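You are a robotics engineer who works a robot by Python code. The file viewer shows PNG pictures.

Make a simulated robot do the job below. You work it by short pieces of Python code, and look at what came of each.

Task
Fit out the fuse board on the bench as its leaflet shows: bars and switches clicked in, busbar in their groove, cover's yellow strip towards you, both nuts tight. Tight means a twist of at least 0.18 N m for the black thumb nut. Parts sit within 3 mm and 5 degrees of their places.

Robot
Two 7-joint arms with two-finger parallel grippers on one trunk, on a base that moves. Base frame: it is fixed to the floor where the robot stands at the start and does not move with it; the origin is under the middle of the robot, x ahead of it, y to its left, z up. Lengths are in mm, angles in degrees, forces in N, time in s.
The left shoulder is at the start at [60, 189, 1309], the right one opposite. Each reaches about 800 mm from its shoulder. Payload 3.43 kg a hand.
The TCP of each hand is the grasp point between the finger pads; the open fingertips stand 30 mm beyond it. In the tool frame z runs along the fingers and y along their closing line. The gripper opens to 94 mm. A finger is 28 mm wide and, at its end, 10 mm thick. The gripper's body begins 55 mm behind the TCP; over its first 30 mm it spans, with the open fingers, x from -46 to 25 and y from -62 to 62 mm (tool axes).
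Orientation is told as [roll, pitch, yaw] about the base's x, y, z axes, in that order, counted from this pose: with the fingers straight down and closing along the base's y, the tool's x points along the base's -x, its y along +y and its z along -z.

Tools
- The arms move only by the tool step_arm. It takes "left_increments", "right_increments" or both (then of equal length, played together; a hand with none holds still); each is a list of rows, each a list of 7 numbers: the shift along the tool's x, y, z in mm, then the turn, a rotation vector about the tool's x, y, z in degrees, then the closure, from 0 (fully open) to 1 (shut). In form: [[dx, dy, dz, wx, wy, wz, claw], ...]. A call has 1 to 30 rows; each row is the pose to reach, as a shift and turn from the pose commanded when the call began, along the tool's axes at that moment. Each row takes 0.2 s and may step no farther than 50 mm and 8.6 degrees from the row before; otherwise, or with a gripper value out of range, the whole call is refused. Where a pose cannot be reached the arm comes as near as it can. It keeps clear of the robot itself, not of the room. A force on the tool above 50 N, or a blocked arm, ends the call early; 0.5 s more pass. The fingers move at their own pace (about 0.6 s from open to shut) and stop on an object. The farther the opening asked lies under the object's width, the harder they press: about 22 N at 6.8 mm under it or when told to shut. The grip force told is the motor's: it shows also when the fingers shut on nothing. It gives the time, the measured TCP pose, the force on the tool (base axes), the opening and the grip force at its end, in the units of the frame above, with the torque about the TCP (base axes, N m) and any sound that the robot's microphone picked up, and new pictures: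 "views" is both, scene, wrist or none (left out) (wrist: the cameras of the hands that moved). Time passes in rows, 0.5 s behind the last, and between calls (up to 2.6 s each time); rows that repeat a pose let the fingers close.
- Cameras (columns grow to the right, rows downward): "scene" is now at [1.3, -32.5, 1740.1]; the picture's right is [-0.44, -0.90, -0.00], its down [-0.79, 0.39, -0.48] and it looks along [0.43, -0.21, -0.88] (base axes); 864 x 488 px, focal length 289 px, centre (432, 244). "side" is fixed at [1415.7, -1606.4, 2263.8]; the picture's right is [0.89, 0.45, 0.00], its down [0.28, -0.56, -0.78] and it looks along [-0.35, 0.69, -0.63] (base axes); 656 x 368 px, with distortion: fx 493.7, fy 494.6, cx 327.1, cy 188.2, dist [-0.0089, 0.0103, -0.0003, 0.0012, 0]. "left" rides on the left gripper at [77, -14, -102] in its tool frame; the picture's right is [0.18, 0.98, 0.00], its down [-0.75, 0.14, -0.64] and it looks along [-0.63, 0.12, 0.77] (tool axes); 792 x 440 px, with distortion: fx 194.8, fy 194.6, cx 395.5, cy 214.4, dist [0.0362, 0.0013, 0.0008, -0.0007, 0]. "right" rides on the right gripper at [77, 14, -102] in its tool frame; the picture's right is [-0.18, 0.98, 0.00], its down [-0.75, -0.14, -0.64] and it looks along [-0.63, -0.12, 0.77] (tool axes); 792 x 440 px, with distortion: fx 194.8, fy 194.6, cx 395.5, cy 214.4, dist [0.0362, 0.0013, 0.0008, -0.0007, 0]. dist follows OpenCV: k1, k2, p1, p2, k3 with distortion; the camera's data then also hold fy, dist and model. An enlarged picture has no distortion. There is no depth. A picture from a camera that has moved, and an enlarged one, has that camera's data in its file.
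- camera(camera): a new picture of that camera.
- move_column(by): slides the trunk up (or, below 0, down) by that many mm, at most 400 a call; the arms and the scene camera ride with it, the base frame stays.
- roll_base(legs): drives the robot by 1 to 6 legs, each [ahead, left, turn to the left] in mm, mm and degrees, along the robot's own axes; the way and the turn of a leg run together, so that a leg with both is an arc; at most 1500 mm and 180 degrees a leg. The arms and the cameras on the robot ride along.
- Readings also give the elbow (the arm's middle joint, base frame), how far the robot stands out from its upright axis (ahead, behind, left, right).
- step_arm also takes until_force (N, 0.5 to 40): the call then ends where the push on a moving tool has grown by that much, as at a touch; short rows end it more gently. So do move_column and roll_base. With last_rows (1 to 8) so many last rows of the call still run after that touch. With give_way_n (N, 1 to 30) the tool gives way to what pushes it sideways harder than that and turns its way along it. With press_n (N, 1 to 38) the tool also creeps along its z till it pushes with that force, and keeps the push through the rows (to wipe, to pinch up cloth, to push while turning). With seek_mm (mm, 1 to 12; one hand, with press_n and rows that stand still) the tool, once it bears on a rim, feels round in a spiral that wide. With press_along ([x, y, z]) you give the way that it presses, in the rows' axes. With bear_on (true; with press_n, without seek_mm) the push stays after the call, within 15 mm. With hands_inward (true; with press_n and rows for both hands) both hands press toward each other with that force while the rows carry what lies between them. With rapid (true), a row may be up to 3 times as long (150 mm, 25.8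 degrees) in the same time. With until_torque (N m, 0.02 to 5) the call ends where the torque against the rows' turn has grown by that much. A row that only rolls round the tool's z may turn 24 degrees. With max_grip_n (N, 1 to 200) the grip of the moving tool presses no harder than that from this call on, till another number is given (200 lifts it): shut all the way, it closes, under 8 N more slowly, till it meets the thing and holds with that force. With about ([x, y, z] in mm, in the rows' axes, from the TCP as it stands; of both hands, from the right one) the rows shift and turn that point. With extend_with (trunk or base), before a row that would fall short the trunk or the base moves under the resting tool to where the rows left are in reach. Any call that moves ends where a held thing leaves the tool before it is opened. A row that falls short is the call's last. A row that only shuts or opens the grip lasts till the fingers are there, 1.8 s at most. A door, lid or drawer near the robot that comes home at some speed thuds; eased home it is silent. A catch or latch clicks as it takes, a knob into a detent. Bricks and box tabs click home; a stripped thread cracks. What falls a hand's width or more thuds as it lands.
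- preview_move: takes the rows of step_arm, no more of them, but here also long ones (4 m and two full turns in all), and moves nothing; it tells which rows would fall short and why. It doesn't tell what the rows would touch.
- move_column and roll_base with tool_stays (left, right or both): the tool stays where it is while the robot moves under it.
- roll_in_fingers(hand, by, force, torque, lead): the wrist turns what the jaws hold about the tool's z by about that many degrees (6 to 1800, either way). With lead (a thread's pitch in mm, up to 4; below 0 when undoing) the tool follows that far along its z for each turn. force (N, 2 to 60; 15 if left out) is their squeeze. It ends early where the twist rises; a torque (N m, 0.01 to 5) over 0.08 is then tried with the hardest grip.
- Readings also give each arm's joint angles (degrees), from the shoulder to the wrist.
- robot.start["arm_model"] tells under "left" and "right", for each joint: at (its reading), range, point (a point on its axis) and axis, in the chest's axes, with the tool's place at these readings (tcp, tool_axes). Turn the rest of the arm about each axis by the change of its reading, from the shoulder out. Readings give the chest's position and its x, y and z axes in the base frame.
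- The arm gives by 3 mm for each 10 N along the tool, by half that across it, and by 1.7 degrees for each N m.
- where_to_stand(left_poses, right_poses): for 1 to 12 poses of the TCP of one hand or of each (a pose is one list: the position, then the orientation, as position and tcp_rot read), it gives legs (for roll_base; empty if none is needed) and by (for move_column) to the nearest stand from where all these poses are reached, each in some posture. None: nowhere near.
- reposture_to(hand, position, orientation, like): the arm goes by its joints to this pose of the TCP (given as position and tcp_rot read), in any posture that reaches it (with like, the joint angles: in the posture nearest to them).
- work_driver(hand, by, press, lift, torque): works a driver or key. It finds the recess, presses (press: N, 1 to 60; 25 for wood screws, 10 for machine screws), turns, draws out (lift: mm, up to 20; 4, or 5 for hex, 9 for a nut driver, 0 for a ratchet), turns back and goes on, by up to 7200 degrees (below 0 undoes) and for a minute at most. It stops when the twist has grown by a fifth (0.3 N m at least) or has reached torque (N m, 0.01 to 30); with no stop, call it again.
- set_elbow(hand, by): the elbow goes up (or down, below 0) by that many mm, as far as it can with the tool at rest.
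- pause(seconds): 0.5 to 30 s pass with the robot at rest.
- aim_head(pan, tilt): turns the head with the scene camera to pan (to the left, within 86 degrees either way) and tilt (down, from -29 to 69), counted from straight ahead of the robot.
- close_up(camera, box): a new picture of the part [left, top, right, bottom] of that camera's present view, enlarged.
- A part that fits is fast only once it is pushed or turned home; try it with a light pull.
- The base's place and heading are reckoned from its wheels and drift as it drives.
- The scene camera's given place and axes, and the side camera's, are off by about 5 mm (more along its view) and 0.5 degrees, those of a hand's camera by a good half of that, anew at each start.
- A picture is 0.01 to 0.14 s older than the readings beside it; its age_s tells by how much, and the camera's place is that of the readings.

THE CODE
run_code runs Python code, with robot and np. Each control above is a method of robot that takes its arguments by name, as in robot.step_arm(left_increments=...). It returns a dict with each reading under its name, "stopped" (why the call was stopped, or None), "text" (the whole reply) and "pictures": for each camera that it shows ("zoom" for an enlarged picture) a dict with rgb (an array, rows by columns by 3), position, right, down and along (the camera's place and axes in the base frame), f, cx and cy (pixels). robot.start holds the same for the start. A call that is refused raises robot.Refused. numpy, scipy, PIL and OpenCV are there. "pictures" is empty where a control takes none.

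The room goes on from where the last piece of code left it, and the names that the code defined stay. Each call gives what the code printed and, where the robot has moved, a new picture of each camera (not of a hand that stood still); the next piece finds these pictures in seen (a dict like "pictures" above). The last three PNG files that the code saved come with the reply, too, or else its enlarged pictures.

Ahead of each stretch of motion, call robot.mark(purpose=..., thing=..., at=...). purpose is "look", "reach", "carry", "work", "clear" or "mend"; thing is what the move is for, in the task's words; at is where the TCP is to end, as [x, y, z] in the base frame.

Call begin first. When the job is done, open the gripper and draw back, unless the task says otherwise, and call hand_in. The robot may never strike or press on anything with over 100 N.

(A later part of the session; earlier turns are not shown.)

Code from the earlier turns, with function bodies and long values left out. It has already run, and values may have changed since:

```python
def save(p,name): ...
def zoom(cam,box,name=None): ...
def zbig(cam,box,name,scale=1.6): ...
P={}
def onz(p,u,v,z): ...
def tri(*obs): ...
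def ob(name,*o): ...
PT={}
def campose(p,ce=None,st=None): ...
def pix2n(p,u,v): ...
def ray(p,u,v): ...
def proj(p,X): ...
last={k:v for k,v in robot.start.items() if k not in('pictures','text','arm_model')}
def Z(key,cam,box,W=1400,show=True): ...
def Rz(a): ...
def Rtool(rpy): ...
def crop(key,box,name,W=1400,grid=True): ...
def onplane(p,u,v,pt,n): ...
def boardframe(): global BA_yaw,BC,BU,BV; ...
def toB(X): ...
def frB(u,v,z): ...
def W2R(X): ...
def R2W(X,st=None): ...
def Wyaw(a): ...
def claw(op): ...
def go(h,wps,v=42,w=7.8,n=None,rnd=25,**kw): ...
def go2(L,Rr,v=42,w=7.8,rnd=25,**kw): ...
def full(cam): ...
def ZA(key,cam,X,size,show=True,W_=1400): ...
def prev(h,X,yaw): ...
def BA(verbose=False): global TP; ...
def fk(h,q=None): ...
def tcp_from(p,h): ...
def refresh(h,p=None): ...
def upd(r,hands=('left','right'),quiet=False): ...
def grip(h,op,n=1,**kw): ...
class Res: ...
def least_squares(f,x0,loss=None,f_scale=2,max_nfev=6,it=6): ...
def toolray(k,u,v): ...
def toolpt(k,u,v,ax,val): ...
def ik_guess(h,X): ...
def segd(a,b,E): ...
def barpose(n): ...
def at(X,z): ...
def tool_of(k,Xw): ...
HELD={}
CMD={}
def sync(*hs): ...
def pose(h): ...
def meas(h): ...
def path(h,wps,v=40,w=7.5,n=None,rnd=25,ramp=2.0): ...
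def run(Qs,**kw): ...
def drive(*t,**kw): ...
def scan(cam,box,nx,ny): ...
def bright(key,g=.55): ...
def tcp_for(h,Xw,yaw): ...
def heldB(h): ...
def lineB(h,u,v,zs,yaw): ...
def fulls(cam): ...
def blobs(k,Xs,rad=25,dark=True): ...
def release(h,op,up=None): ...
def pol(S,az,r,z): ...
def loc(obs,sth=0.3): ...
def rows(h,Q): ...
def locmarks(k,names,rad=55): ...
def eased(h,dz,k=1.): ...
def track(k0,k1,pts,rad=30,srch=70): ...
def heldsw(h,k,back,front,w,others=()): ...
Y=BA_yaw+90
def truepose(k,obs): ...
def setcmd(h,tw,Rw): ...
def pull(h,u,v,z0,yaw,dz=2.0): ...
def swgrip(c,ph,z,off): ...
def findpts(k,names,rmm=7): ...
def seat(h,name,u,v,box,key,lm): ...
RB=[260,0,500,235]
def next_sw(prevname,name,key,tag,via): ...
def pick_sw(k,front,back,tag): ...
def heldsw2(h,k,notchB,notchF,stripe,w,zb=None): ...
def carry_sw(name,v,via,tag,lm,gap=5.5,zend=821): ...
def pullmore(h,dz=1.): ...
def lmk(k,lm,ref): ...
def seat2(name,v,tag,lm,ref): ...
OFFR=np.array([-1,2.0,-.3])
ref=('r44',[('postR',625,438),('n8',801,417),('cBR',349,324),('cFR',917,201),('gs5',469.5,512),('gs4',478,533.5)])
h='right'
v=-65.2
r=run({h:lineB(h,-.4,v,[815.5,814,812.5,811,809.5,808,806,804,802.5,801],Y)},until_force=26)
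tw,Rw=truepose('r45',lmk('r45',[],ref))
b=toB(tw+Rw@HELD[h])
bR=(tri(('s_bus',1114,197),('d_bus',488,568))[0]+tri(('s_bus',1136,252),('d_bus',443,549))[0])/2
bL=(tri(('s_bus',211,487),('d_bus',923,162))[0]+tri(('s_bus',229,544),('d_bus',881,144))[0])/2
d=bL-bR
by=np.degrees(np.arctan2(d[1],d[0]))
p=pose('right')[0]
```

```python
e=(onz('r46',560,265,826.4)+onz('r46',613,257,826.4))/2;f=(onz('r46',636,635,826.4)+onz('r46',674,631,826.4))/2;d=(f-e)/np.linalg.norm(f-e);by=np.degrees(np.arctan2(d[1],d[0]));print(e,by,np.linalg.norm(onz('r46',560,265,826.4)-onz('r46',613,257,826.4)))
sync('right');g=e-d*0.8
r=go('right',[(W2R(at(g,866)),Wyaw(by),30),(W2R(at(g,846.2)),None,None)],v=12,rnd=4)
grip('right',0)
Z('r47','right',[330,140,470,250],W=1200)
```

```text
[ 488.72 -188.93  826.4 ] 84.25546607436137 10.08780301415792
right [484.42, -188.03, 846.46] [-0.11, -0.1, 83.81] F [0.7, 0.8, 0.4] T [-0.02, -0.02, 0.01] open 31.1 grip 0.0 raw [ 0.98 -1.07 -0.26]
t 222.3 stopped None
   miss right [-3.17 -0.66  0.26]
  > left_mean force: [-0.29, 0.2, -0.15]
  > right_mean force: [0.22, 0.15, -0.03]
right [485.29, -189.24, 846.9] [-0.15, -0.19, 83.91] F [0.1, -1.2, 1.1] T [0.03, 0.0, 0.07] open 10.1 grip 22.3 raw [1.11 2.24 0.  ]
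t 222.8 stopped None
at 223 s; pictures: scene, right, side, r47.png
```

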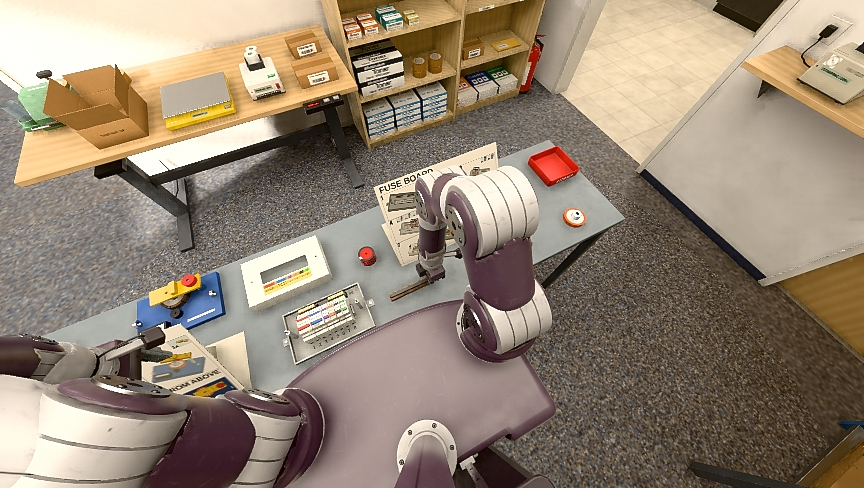

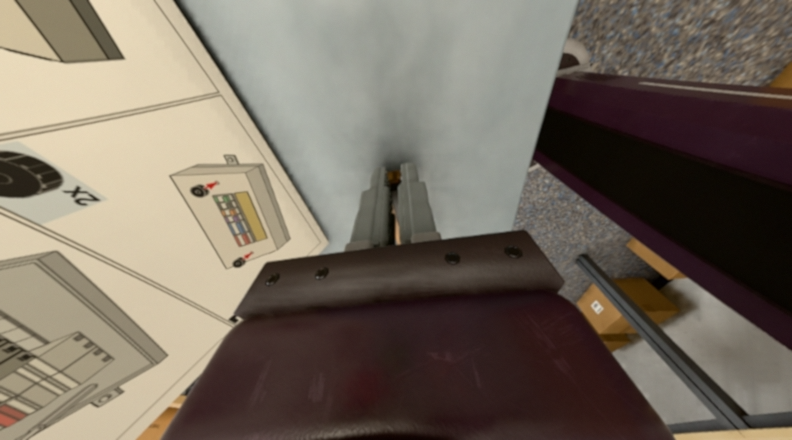

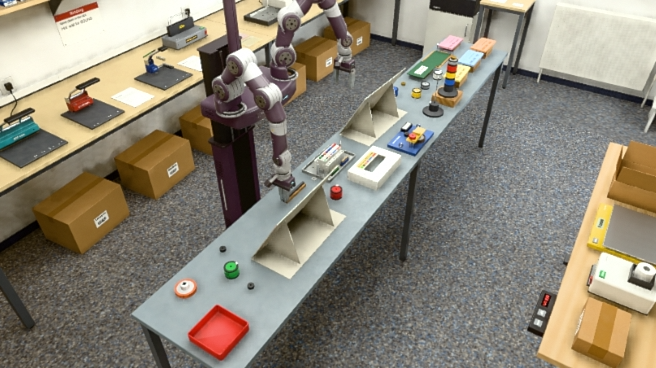

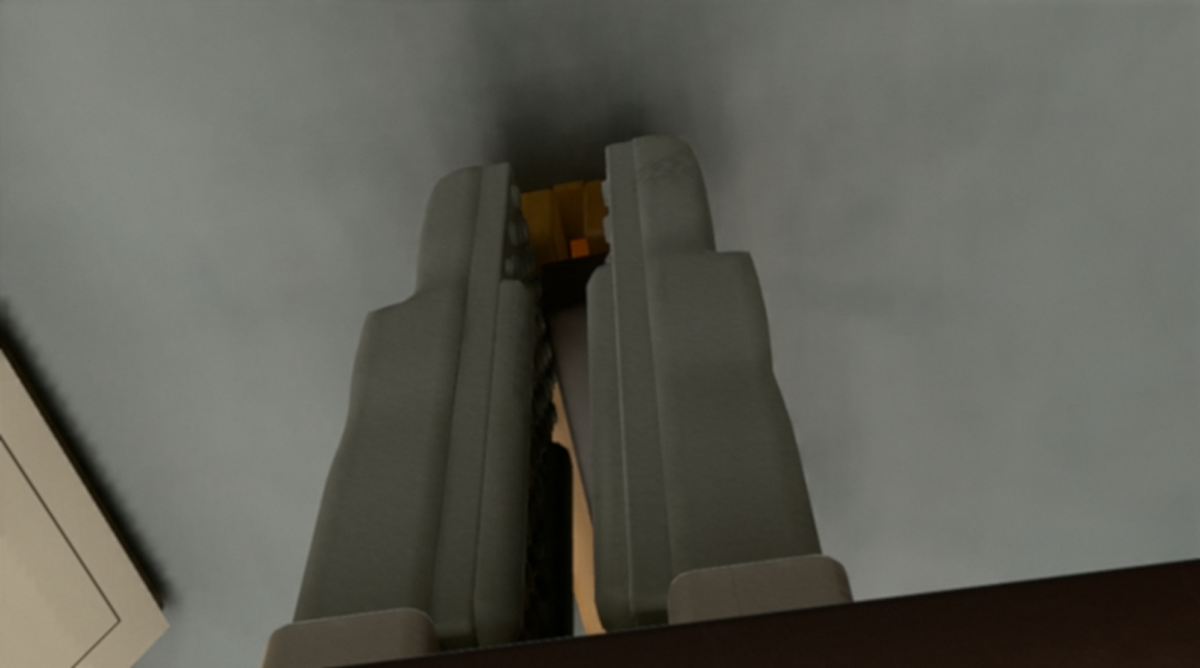

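```python
print({k:(v if k!='pictures' else None) for k,v in last.items()})
print({k:np.round(v,1).tolist() for k,v in PT.items()})
Z('s60','scene',[0,0,864,488])
ZA('s61','scene',[500,-90,825],330)
ZA('d61','side',[500,-90,825],330)
```

```text
{'stopped': None, 'time_s': 222.8, 'left_position': [484.77, 420.97, 1133.62], 'left_tcp_rot': [0.03, -0.15, 83.87], 'left_force': [0.5, -0.3, -0.3], 'left_torque': [-0.03, -0.02, -0.01], 'left_opening': 78.7, 'left_gripper_force': 0.1, 'left_joint angles': [47.4, 12.9, 19.2, 123.1, -0.3, 24.5, 42.6], 'left_elbow': [375.6, 325.7, 1572.1], 'right_position': [485.29, -189.24, 846.9], 'right_tcp_rot': [-0.15, -0.19, 83.91], 'right_force': [0.1, -1.2, 1.1], 'right_torque': [0.03, 0.0, 0.07], 'right_opening': 10.1, 'right_gripper_force': 22.3, 'right_joint angles': [1.9, 36.0, 83.8, 57.0, 2.5, 3.0, -94.3], 'right_elbow': [435.6, -181.0, 1321.6], 'trunk travel left (down, up)': [-874.0, 116.0], 'robot x, y, heading': [184.9, 43.4, -5.8], 'stands out': [373.0, 264.0, 460.0, 301.0], 'chest position': [186.1, 41.9, 1301.7], 'chest axes': [[0.9945, -0.1045, -0.0012], [0.1045, 0.9945, -0.0006], [0.0012, 0.0004, 1.0]], 'head pan, tilt': [-26.4, 61.3], "left joints allow a turn about the tool's z of": [210.0, -130.0], "right joints allow a turn about the tool's z of": [360.0, -240.0], 'left_raw': [484.6, 420.5, 1135.0], 'right_raw': [486.4, -187.0, 846.9], 'heard': 'snap', 'stopped in row 5 (left hand)': 'the held thing left the tool; the commanded pose is now the measured one', 'left_mean force': [-0.29, 0.2, -0.15], 'right_mean force': [0.22, 0.15, -0.03], 'stopped in row 14 (left hand)': "the force on the tool changed by as much as was asked; the commanded pose now lies on the row's line, as far along as the tool got"}
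{'rimFL': [467.6, 288.3, 820.8], 'rimFR': [443.1, 39.7, 820.9], 'rimBL': [626.0, 272.7, 820.9], 'rimBR': [602.0, 24.4, 821.0], 'm1': [539.7, 211.7, 812.9], 'm2': [536.2, 174.6, 812.9], 'm3': [533.5, 147.0, 812.9], 'm4': [531.7, 128.4, 812.9], 'm5': [529.9, 109.9, 812.9], 'n8': [475.1, 96.6, 805.8], 'n5': [481.0, 152.1, 805.8], 'postL': [544.5, 259.9, 888.3], 'postR': [524.2, 52.6, 888.3], 'botFR': [443.2, 40.0, 801.6], 'earR': [521.1, 19.8, 807.4], 'nut1': [410.9, -559.3, 817.2], 'nut2': [617.8, -667.2, 817.2], 'gspool': [514.3, -642.7, 843.2], 'or_scr': [438.9, -505.9, 850.6], 'gr_scr': [412.7, -433.3, 850.5], 'bk_scr': [447.2, -615.8, 850.5], 'red_scr1': [419.0, -315.2, 850.6], 'red_scr2': [416.5, -296.6, 850.6], 'or_str': [453.6, -503.3, 870.5], 'gr_str': [420.1, -420.3, 870.5], 'bk_str': [432.2, -615.8, 870.5], 'red_str': [432.6, -303.8, 870.5], 'blue1': [725.8, -678.3, 831.2], 'blue5': [726.2, -646.1, 831.3], 'covHL': [765.5, 309.9, 853.4], 'covFL': [688.0, 338.6, 853.4], 'covWBL': [785.8, 278.7, 853.3], 'covgreen': [713.6, 145.5, 853.4], 'rspool': [670.1, -44.7, 843.5], 'blue6': [726.3, -638.1, 831.3], 'green1': [780.7, -389.4, 831.3], 'green6': [799.7, -354.2, 831.3], 'pu_str': [791.0, -25.7, 870.5], 'covHR': [745.1, 103.1, 853.4], 'covBL': [847.2, 322.6, 853.4], 'leafBR': [729.0, -566.6, 803.9], 'm6': [528.1, 91.3, 812.9], 'bs0': [597.9, 177.3, 837.0], 'gs0': [592.6, 123.6, 837.0], 'bs1': [598.7, 185.3, 837.0], 'gs1': [591.9, 115.6, 837.0], 'bs2': [599.4, 193.3, 837.0], 'gs2': [591.1, 107.6, 837.0], 'bs3': [600.2, 201.2, 837.0], 'gs3': [590.3, 99.7, 837.0], 'bs4': [601.0, 209.2, 837.0], 'gs4': [589.5, 91.7, 837.0], 'bs5': [601.8, 217.2, 837.0], 'gs5': [588.8, 83.7, 837.0], 'cBR': [601.9, 24.1, 820.9], 'cFR': [442.7, 39.6, 820.9], 'cBL': [626.2, 273.0, 820.9], 'cFL':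 [466.9, 288.5, 820.9]}
at 223 s; pictures: s60.png, s61.png, d61.png
```

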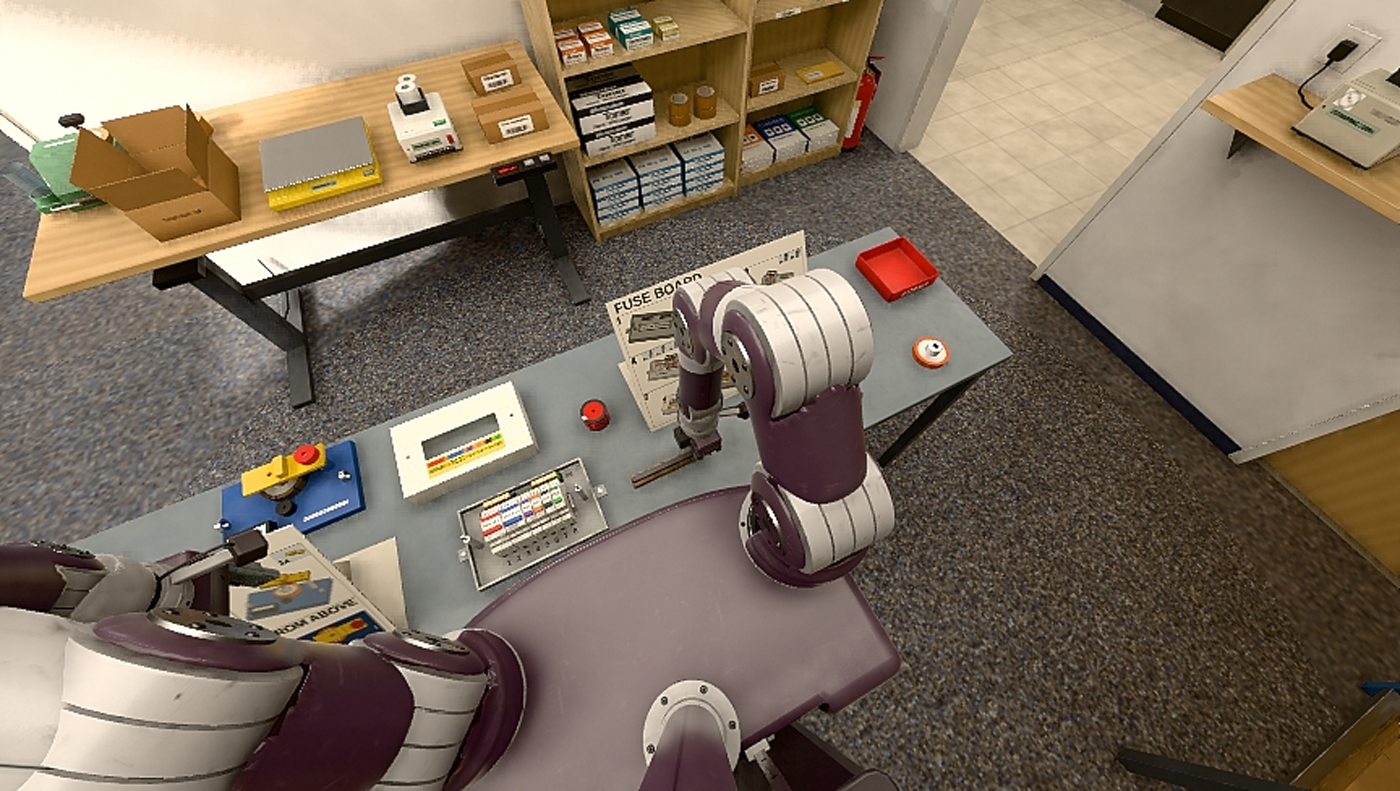

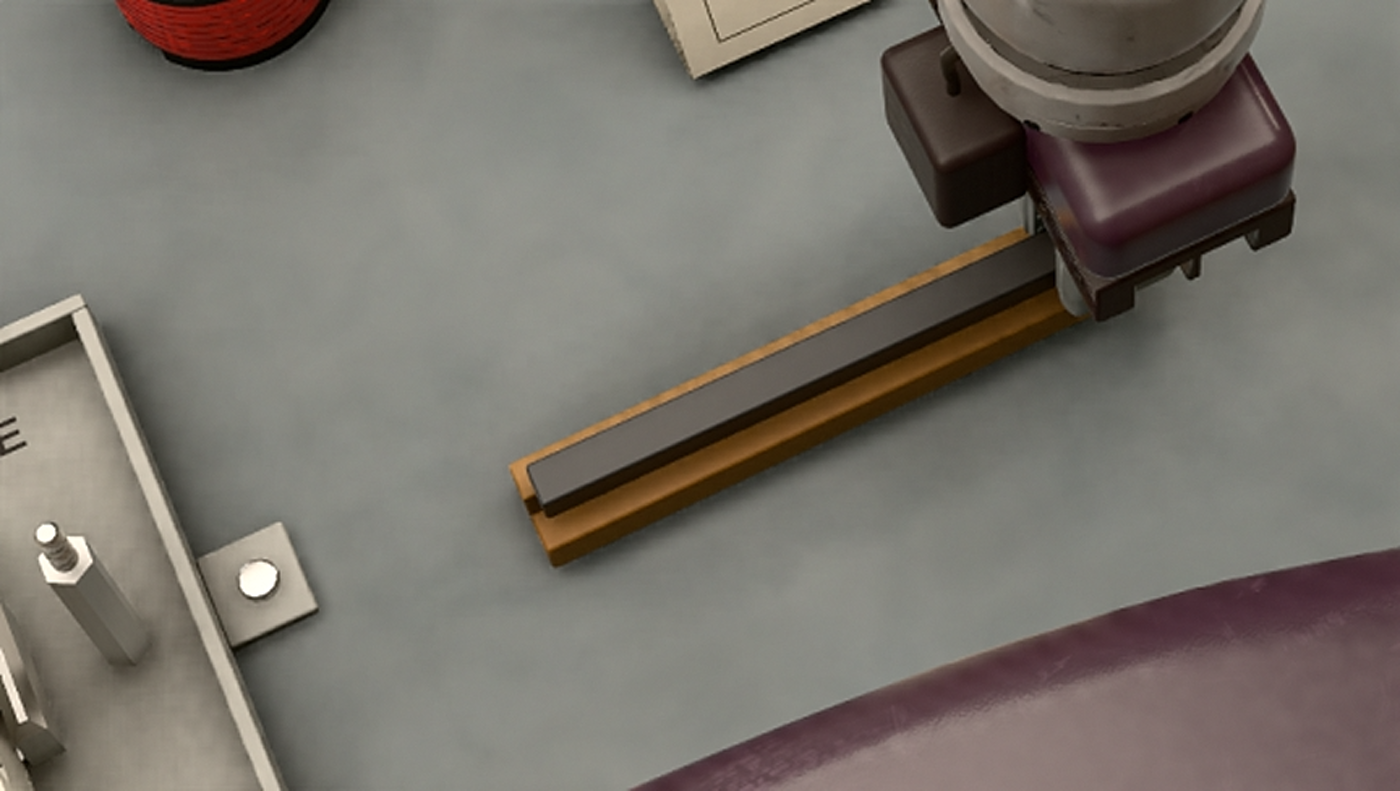

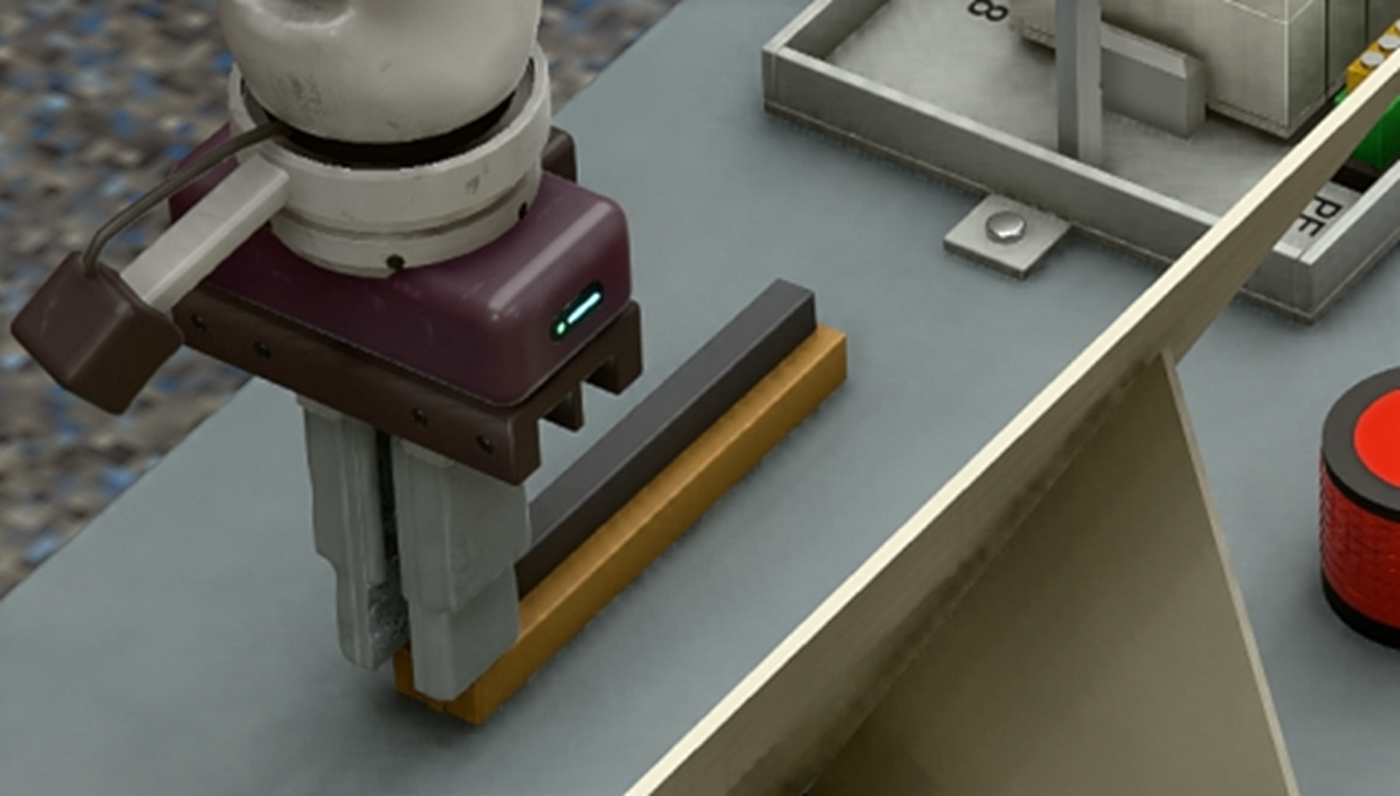

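```python
sync('right')
p=CMD['right'].copy(); print(p)
robot.mark(purpose='carry',thing='busbar',at=[float(x) for x in W2R(frB(-30.3,-91,889))])
r=go('right',[([p[0],p[1],p[2]+20],None,None),([p[0],p[1],p[2]+85],None,None)],v=14)
print(last['right_position'],last['right_opening'],last['right_force'],last['right_torque'])
ZA('s62','scene',[495,-110,895],330)
ZA('d62','side',[495,-110,895],330)
Z('r62','right',[330,140,470,250])
```

```text
[ 485.29 -189.24  846.9    -0.15   -0.19   83.91]
right [485.92, -188.0, 931.19] [-0.05, -0.06, 83.81] F [-0.3, 0.5, -0.2] T [-0.04, -0.01, -0.01] open 10.1 grip 22.1 raw [-0.42  1.4   1.01]
t 225.0 stopped None
   miss right [ 0.63  1.24 -0.71]
[485.92, -188.0, 931.19] 10.1 [-0.3, 0.5, -0.2] [-0.04, -0.01, -0.01]
at 225 s; pictures: scene, right, side, s62.png, d62.png, r62.png
```

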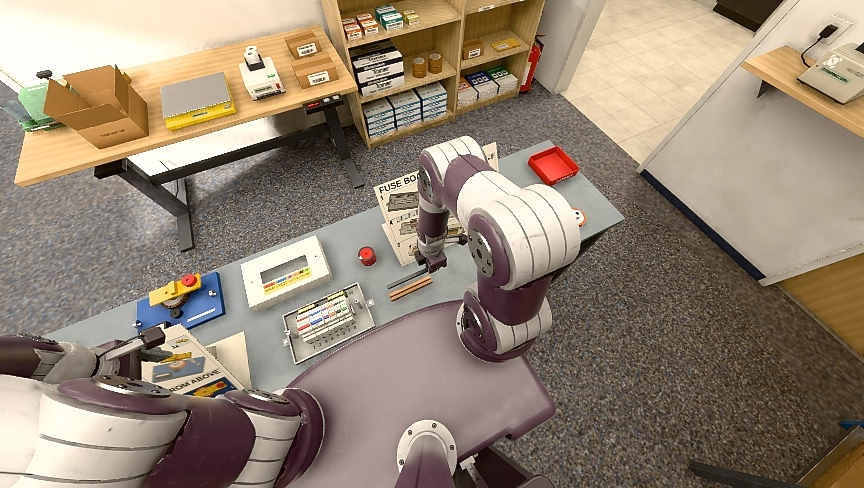

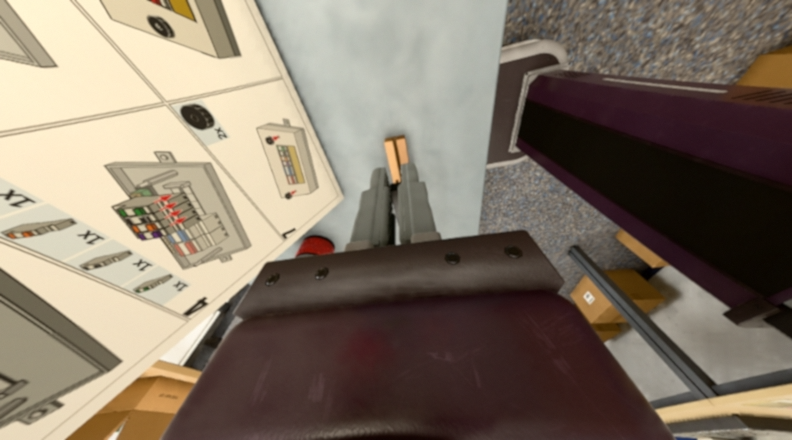

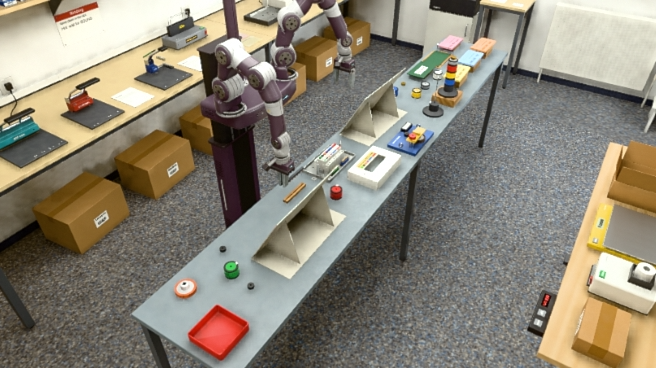

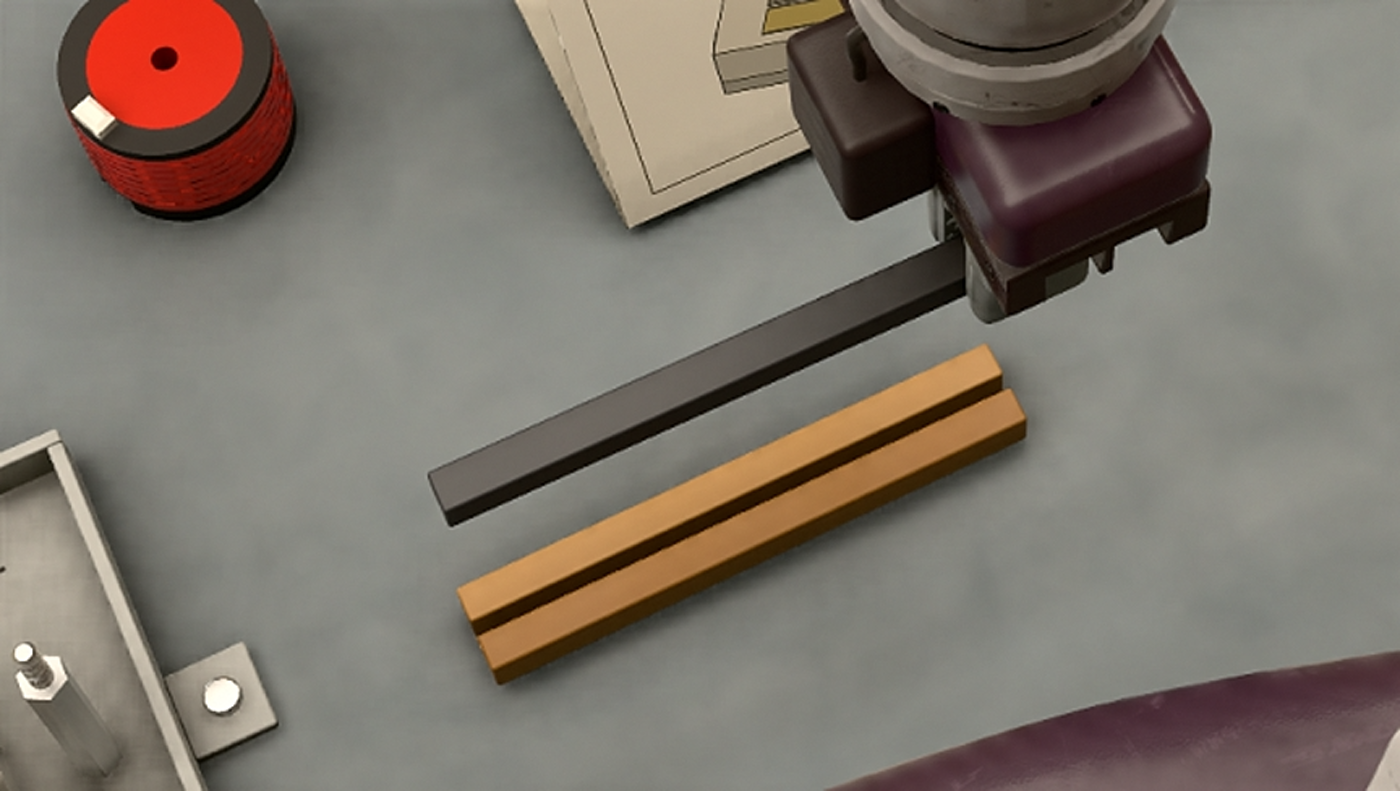

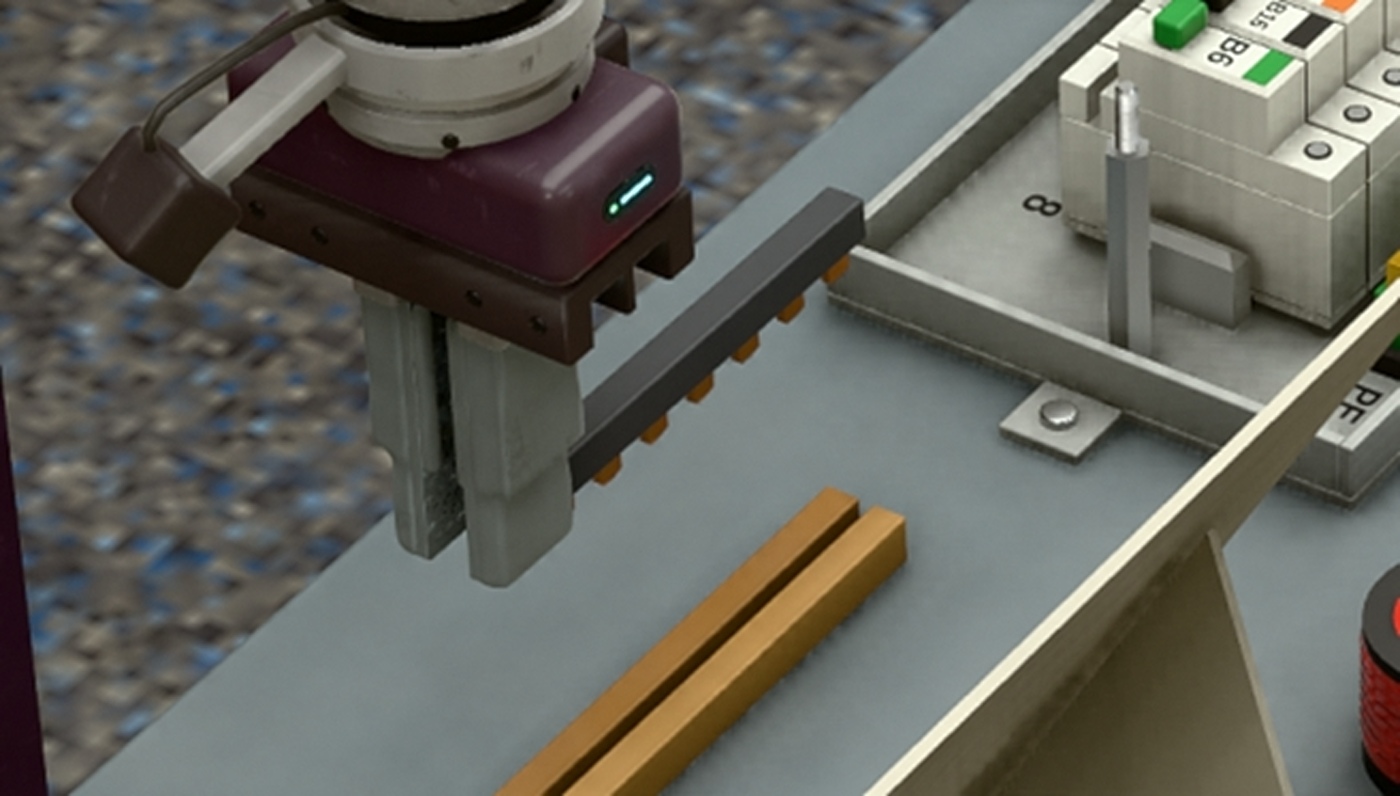

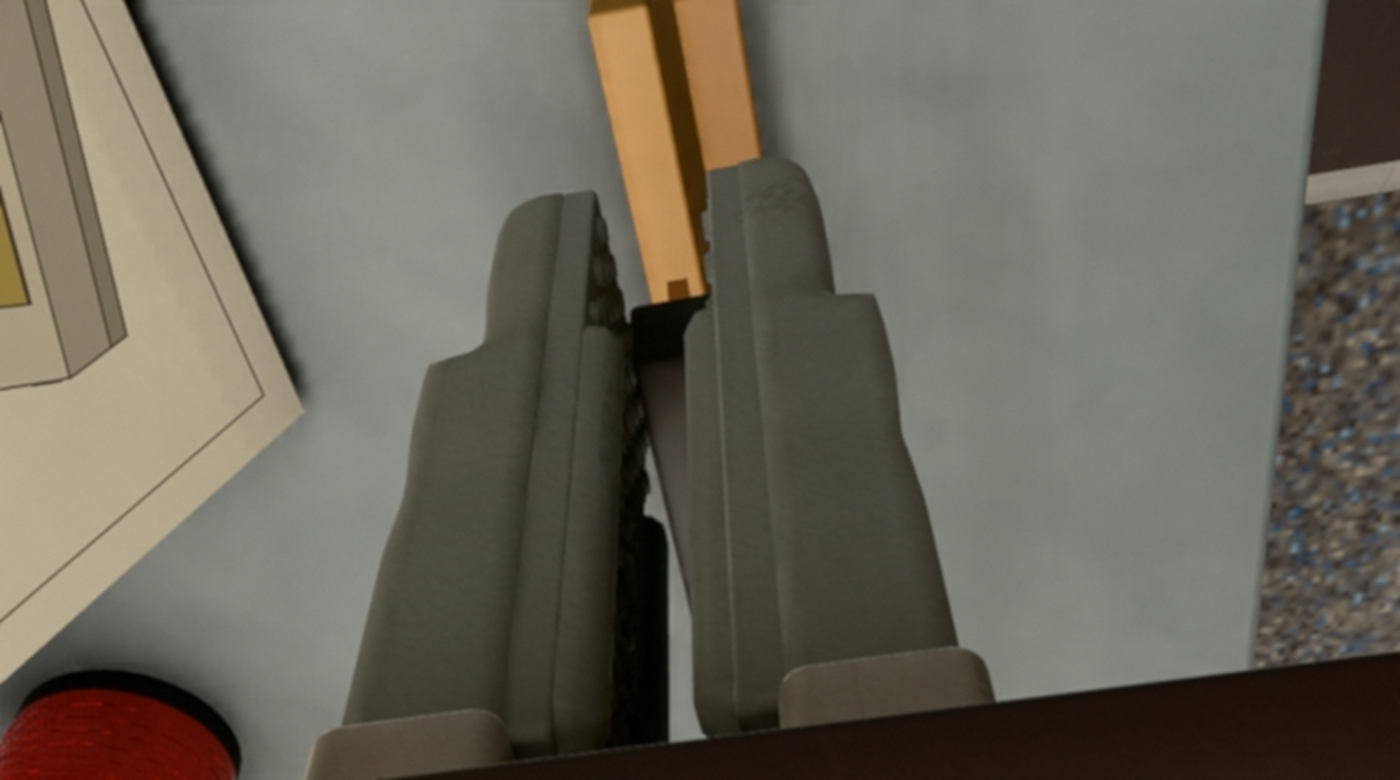

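```python
a0=tri(('s61',527,463),('d61',813,292)); b0=tri(('s61',548,507),('d61',781,278))
a1=tri(('s62',428,472),('d62',863,199)); b1=tri(('s62',451,517),('d62',830,186))
print(a0,b0,a1,b1)
print(P['r62'].keys())
for uv in [(632,308),(705,296),(637,362),(667,281),(686,279),(670,301),(690,299)]:
    print(uv,np.round(toolpt('r62',*uv,2,32.3),2),np.round(toolpt('r62',*uv,2,20.3),2),np.round(toolpt('r62',*uv,2,40.3),2),np.round(toolpt('r62',*uv,1,-5),2),np.round(toolpt('r62',*uv,1,-1),2))
```

```text
(array([505.33, -46.41, 828.3 ]), [0.1, 0.1]) (array([494.64, -44.93, 827.23]), [1.0, 1.0]) (array([504.55, -45.72, 912.94]), [0.0, 0.0]) (array([493.53, -44.48, 911.86]), [1.1, 1.1])
dict_keys(['position', 'right', 'down', 'along', 'f', 'cx', 'cy', 'age_s', 'rgb', 's', 'cam', 'stand', 'reading', 'big'])
(632, 308) [-2.23 -5.23 32.3 ] [ 4.77 -3.59 20.3 ] [-6.9  -6.32 40.3 ] [-1.25 -5.   30.62] [15.87 -1.    1.28]
(705, 296) [-2.21  3.17 32.3 ] [ 4.79  4.06 20.3 ] [-6.87  2.57 40.3 ] [-65.99  -5.   141.65] [-34.74  -1.    88.08]
(637, 362) [-9.45 -6.09 32.3 ] [-1.82 -4.38 20.3 ] [-14.55  -7.23  40.3 ] [-4.59 -5.   24.66] [13.26 -1.   -3.38]
(667, 281) [ 0.46 -0.7  32.3 ] [ 7.23  0.54 20.3 ] [-4.05 -1.52 40.3 ] [-23.09  -5.    74.08] [-1.2  -1.   35.25]
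(686, 279) [ 0.32  1.44 32.3 ] [ 7.1   2.48 20.3 ] [-4.2   0.74 40.3 ] [-41.28  -5.   105.96] [-15.42  -1.    60.18]
(670, 301) [-2.12 -0.83 32.3 ] [ 4.87  0.42 20.3 ] [-6.78 -1.66 40.3 ] [-25.5   -5.    72.41] [-3.08 -1.   33.95]
(690, 299) [-2.28  1.44 32.3 ] [ 4.73  2.49 20.3 ] [-6.95  0.74 40.3 ] [-45.3   -5.   105.98] [-18.57  -1.    60.2 ]
at 225 s; pictures: none, as the robot has not moved
```

```python
e0=onz('s62',428,472,911.5); e1=onz('s62',958,238,911.5); d=e0-e1
byaw=np.degrees(np.arctan2(d[1],d[0])); print('bar yaw',byaw, e0,e1)
Yb=BA_yaw+90
T1=frB(-31.0,-90.5,931)-OFFR; T2=frB(-31.0,-90.5,912)-OFFR
print(T1,T2)
robot.mark(purpose='carry',thing='busbar',at=[float(x) for x in W2R(frB(-30.3,-90.5,889))])
r=go('right',[(T1,Yb,None),(T2,Yb,None)],v=26,rnd=12)
ZA('s63','scene',frB(-30,-15,870),230)
ZA('d63','side',frB(-30,-30,870),220)
Z('r63','right',[320,100,480,235])
```

```text
bar yaw 83.90259595438512 [505.15 -45.79 911.5 ] [ 490.84 -179.76  911.5 ]
[496.07  67.21 931.3 ] [496.07  67.21 912.3 ]
right [495.88, 69.03, 910.71] [0.06, 0.28, 84.34] F [0.3, -0.6, 0.0] T [-0.02, -0.02, 0.01] open 10.1 grip 22.1 raw [ 1.72  0.17 -0.51]
t 227.9 stopped None
   miss right [-0.19  1.82 -1.59]
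at 228 s; pictures: scene, right, side, s63.png, d63.png, r63.png
```

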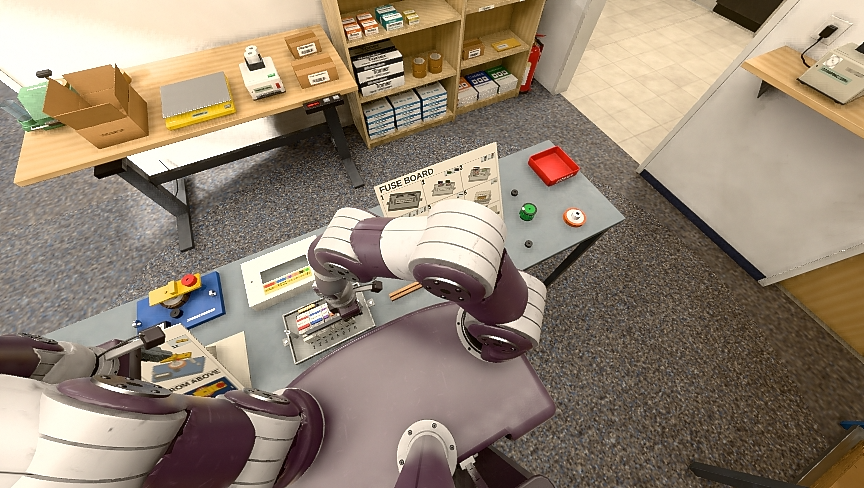

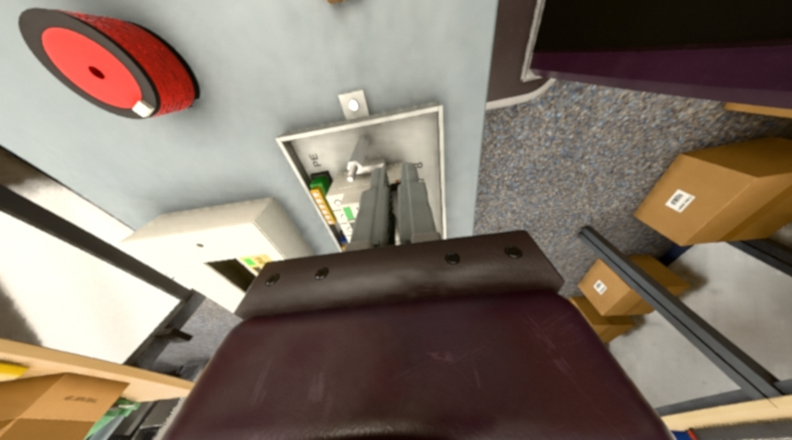

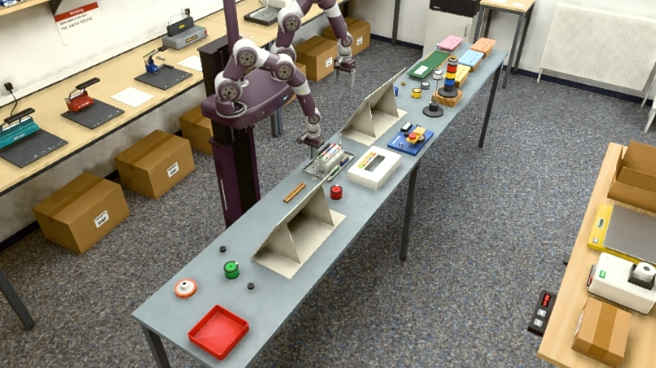

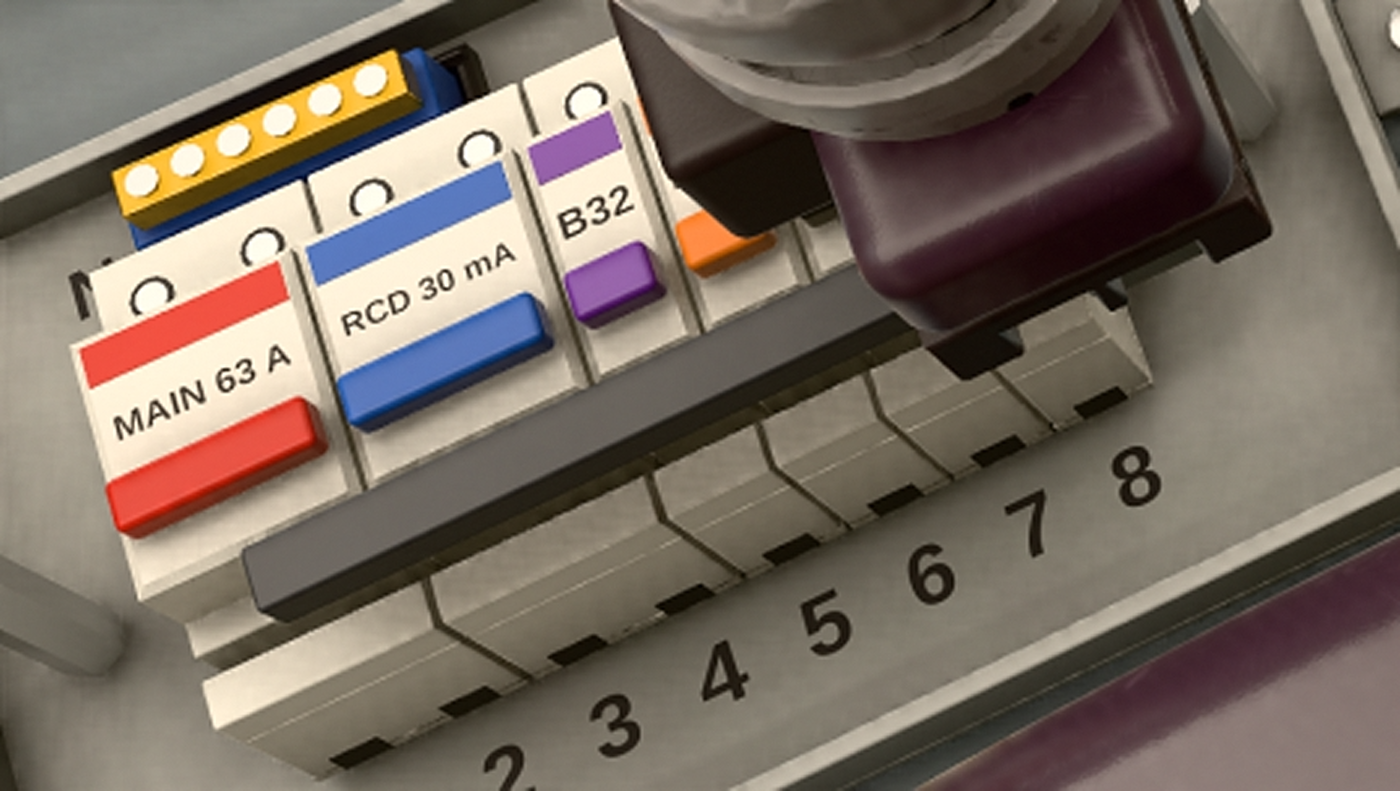

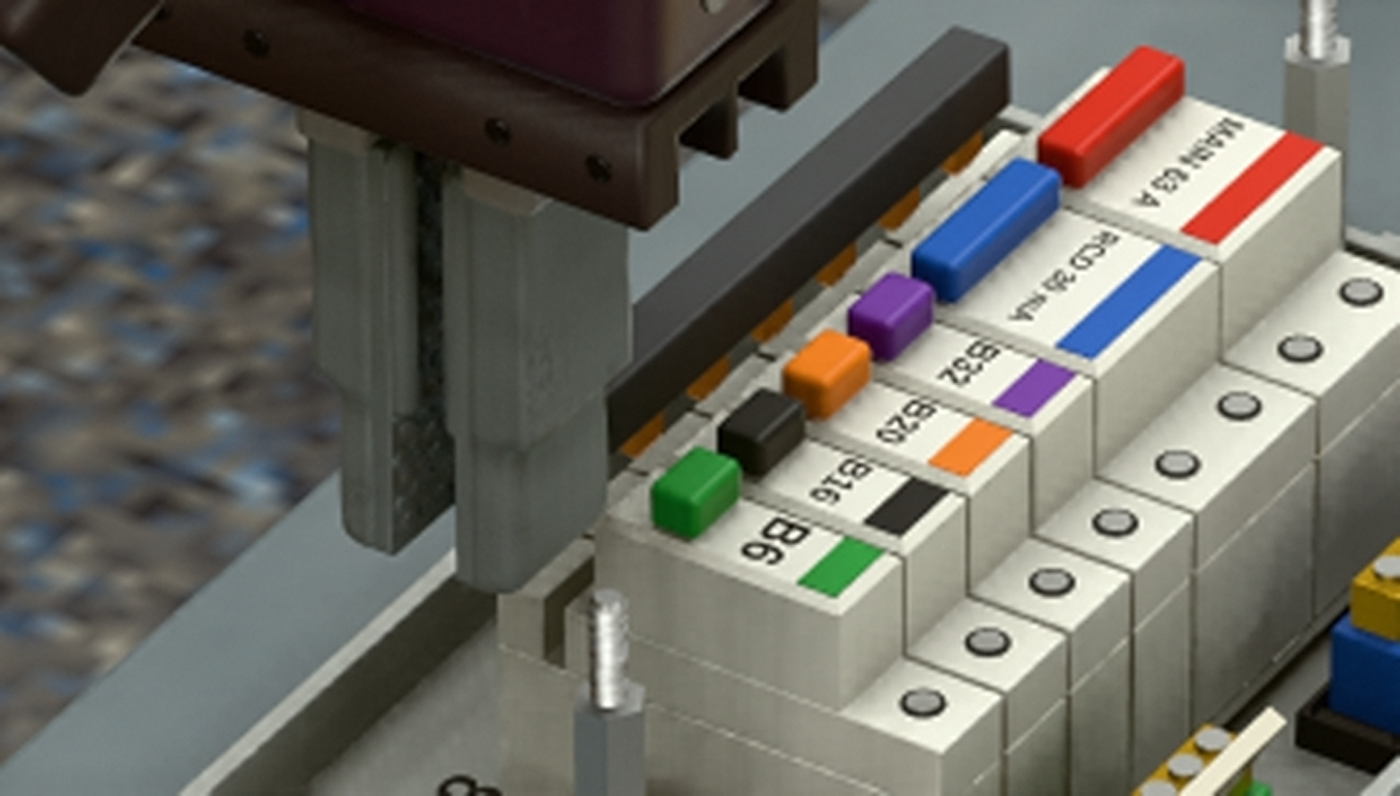

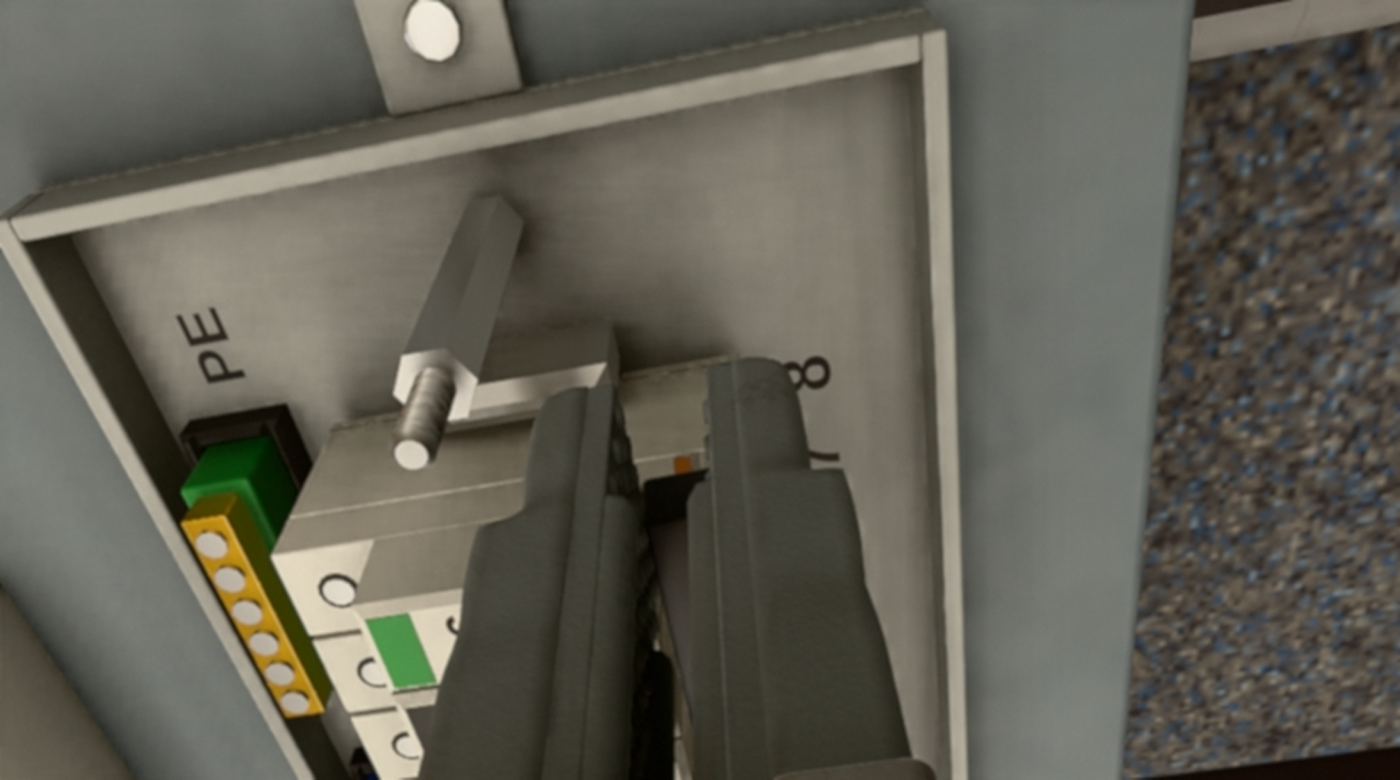

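```python
np.set_printoptions(suppress=True,precision=2)
a=tri(('s63',241,549),('d63',1009,46)); b=tri(('s63',262,611),('d63',958,27))
print('far end',toB(a[0]),a[1],toB(b[0]),b[1])
for zz in (890.4,891.4):
    print(zz,[np.round(toB(onz('s63',*uv,zz)),2)[:2] for uv in [(241,549),(262,611),(850,266),(880,320)]])
    print(zz,'side',[np.round(toB(onz('d63',*uv,zz)),2)[:2] for uv in [(1009,46),(958,27),(634,305),(610,387)]])
# groove & nose edges in scene
print('groove L',[np.round(toB(onz('s63',*uv,856.7)),2)[:2] for uv in [(186,623),(195,657),(203,684),(216,730),(428,579),(441,628),(1068,301),(1093,319)]])
print('nose',[np.round(toB(onz('s63',*uv,876.6)),2)[:2] for uv in [(139,597),(71,345),(350,494),(570,389),(687,334)]])
print('side nose',[np.round(toB(onz('d63',*uv,876.6)),2)[:2] for uv in [(1103,66),(1340,152),(595,519),(841,614),(901,557)]])
print('side groove',[np.round(toB(onz('d63',*uv,856.7)),2)[:2] for uv in [(498,578),(542,594),(566,604),(941,754),(1000,693)]])
print(tri(('s63',139,597),('d63',1103,66)),tri(('s63',71,345),('d63',1340,152)))
print(truepose('r63',[('postR',412,454),('n8',811,373),('cFR',946,31),('earR',433,30),('gs5',212,545),('gs4',230,580),('gs3',247,613),('gs2',263,644),('gs1',280,673),('gs0',295,703)]))
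Z('r64','right',[385,143,411,163]); 
Z('l64','left',[0,0,792,440])
```

```text
far end [-27.51  53.07 889.74] [0.4, 0.4] [-37.73  53.17 889.3 ] [1.0, 1.0]
890.4 [array([-28.06,  52.55]), array([-38.84,  52.07]), array([-27.48, -46.56]), array([-37.97, -48.18])]
890.4 side [array([-26.88,  52.75]), array([-36.6 ,  52.97]), array([-38.11, -38.96]), array([-29.22, -59.32])]
891.4 [array([-28.43,  52.27]), array([-39.2 ,  51.79]), array([-27.85, -46.73]), array([-38.32, -48.34])]
891.4 side [array([-26.1,  51.5]), array([-35.81,  51.71]), array([-37.32, -40.14]), array([-28.43, -60.5 ])]
groove L [array([-23.22,  73.07]), array([-29.14,  73.13]), array([-33.88,  73.06]), array([-41.86,  73.02]), array([-33.77,  36.14]), array([-42.29,  36.38]), array([-36.76, -71.77]), array([-41.47, -74.52])]
nose [array([-23.14,  72.83]), array([21.22, 72.69]), array([-22.18,  38.62]), array([-21.53,   2.36]), array([-21.31, -17.17])]
side nose [array([-21.93,  73.29]), array([22.7 , 72.81]), array([-22.77, -73.7 ]), array([ 22.56, -74.3 ]), array([ 22.37, -56.91])]
side groove [array([-42.29, -71.92]), array([-34.19, -71.78]), array([-29.6 , -71.99]), array([ 40.3 , -73.77]), array([ 39.59, -55.66])]
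(array([519.39, 231.55, 875.99]), [0.5, 0.5]) (array([563.64, 227.14, 875.72]), [0.5, 0.5])
landmarks ['postR', 'n8', 'cFR', 'earR', 'gs5', 'gs4', 'gs3', 'gs2', 'gs1', 'gs0'] corr [-1.87  2.06 -0.65 -0.05  0.07 -0.26] maxres 4.1
(array([493.87,  68.6 , 909.98]), array([[-0.1 , -1.  , -0.  ],
       [-1.  ,  0.1 , -0.01],
       [ 0.01,  0.  , -1.  ]]))
at 228 s; pictures: r64.png, l64.png
```

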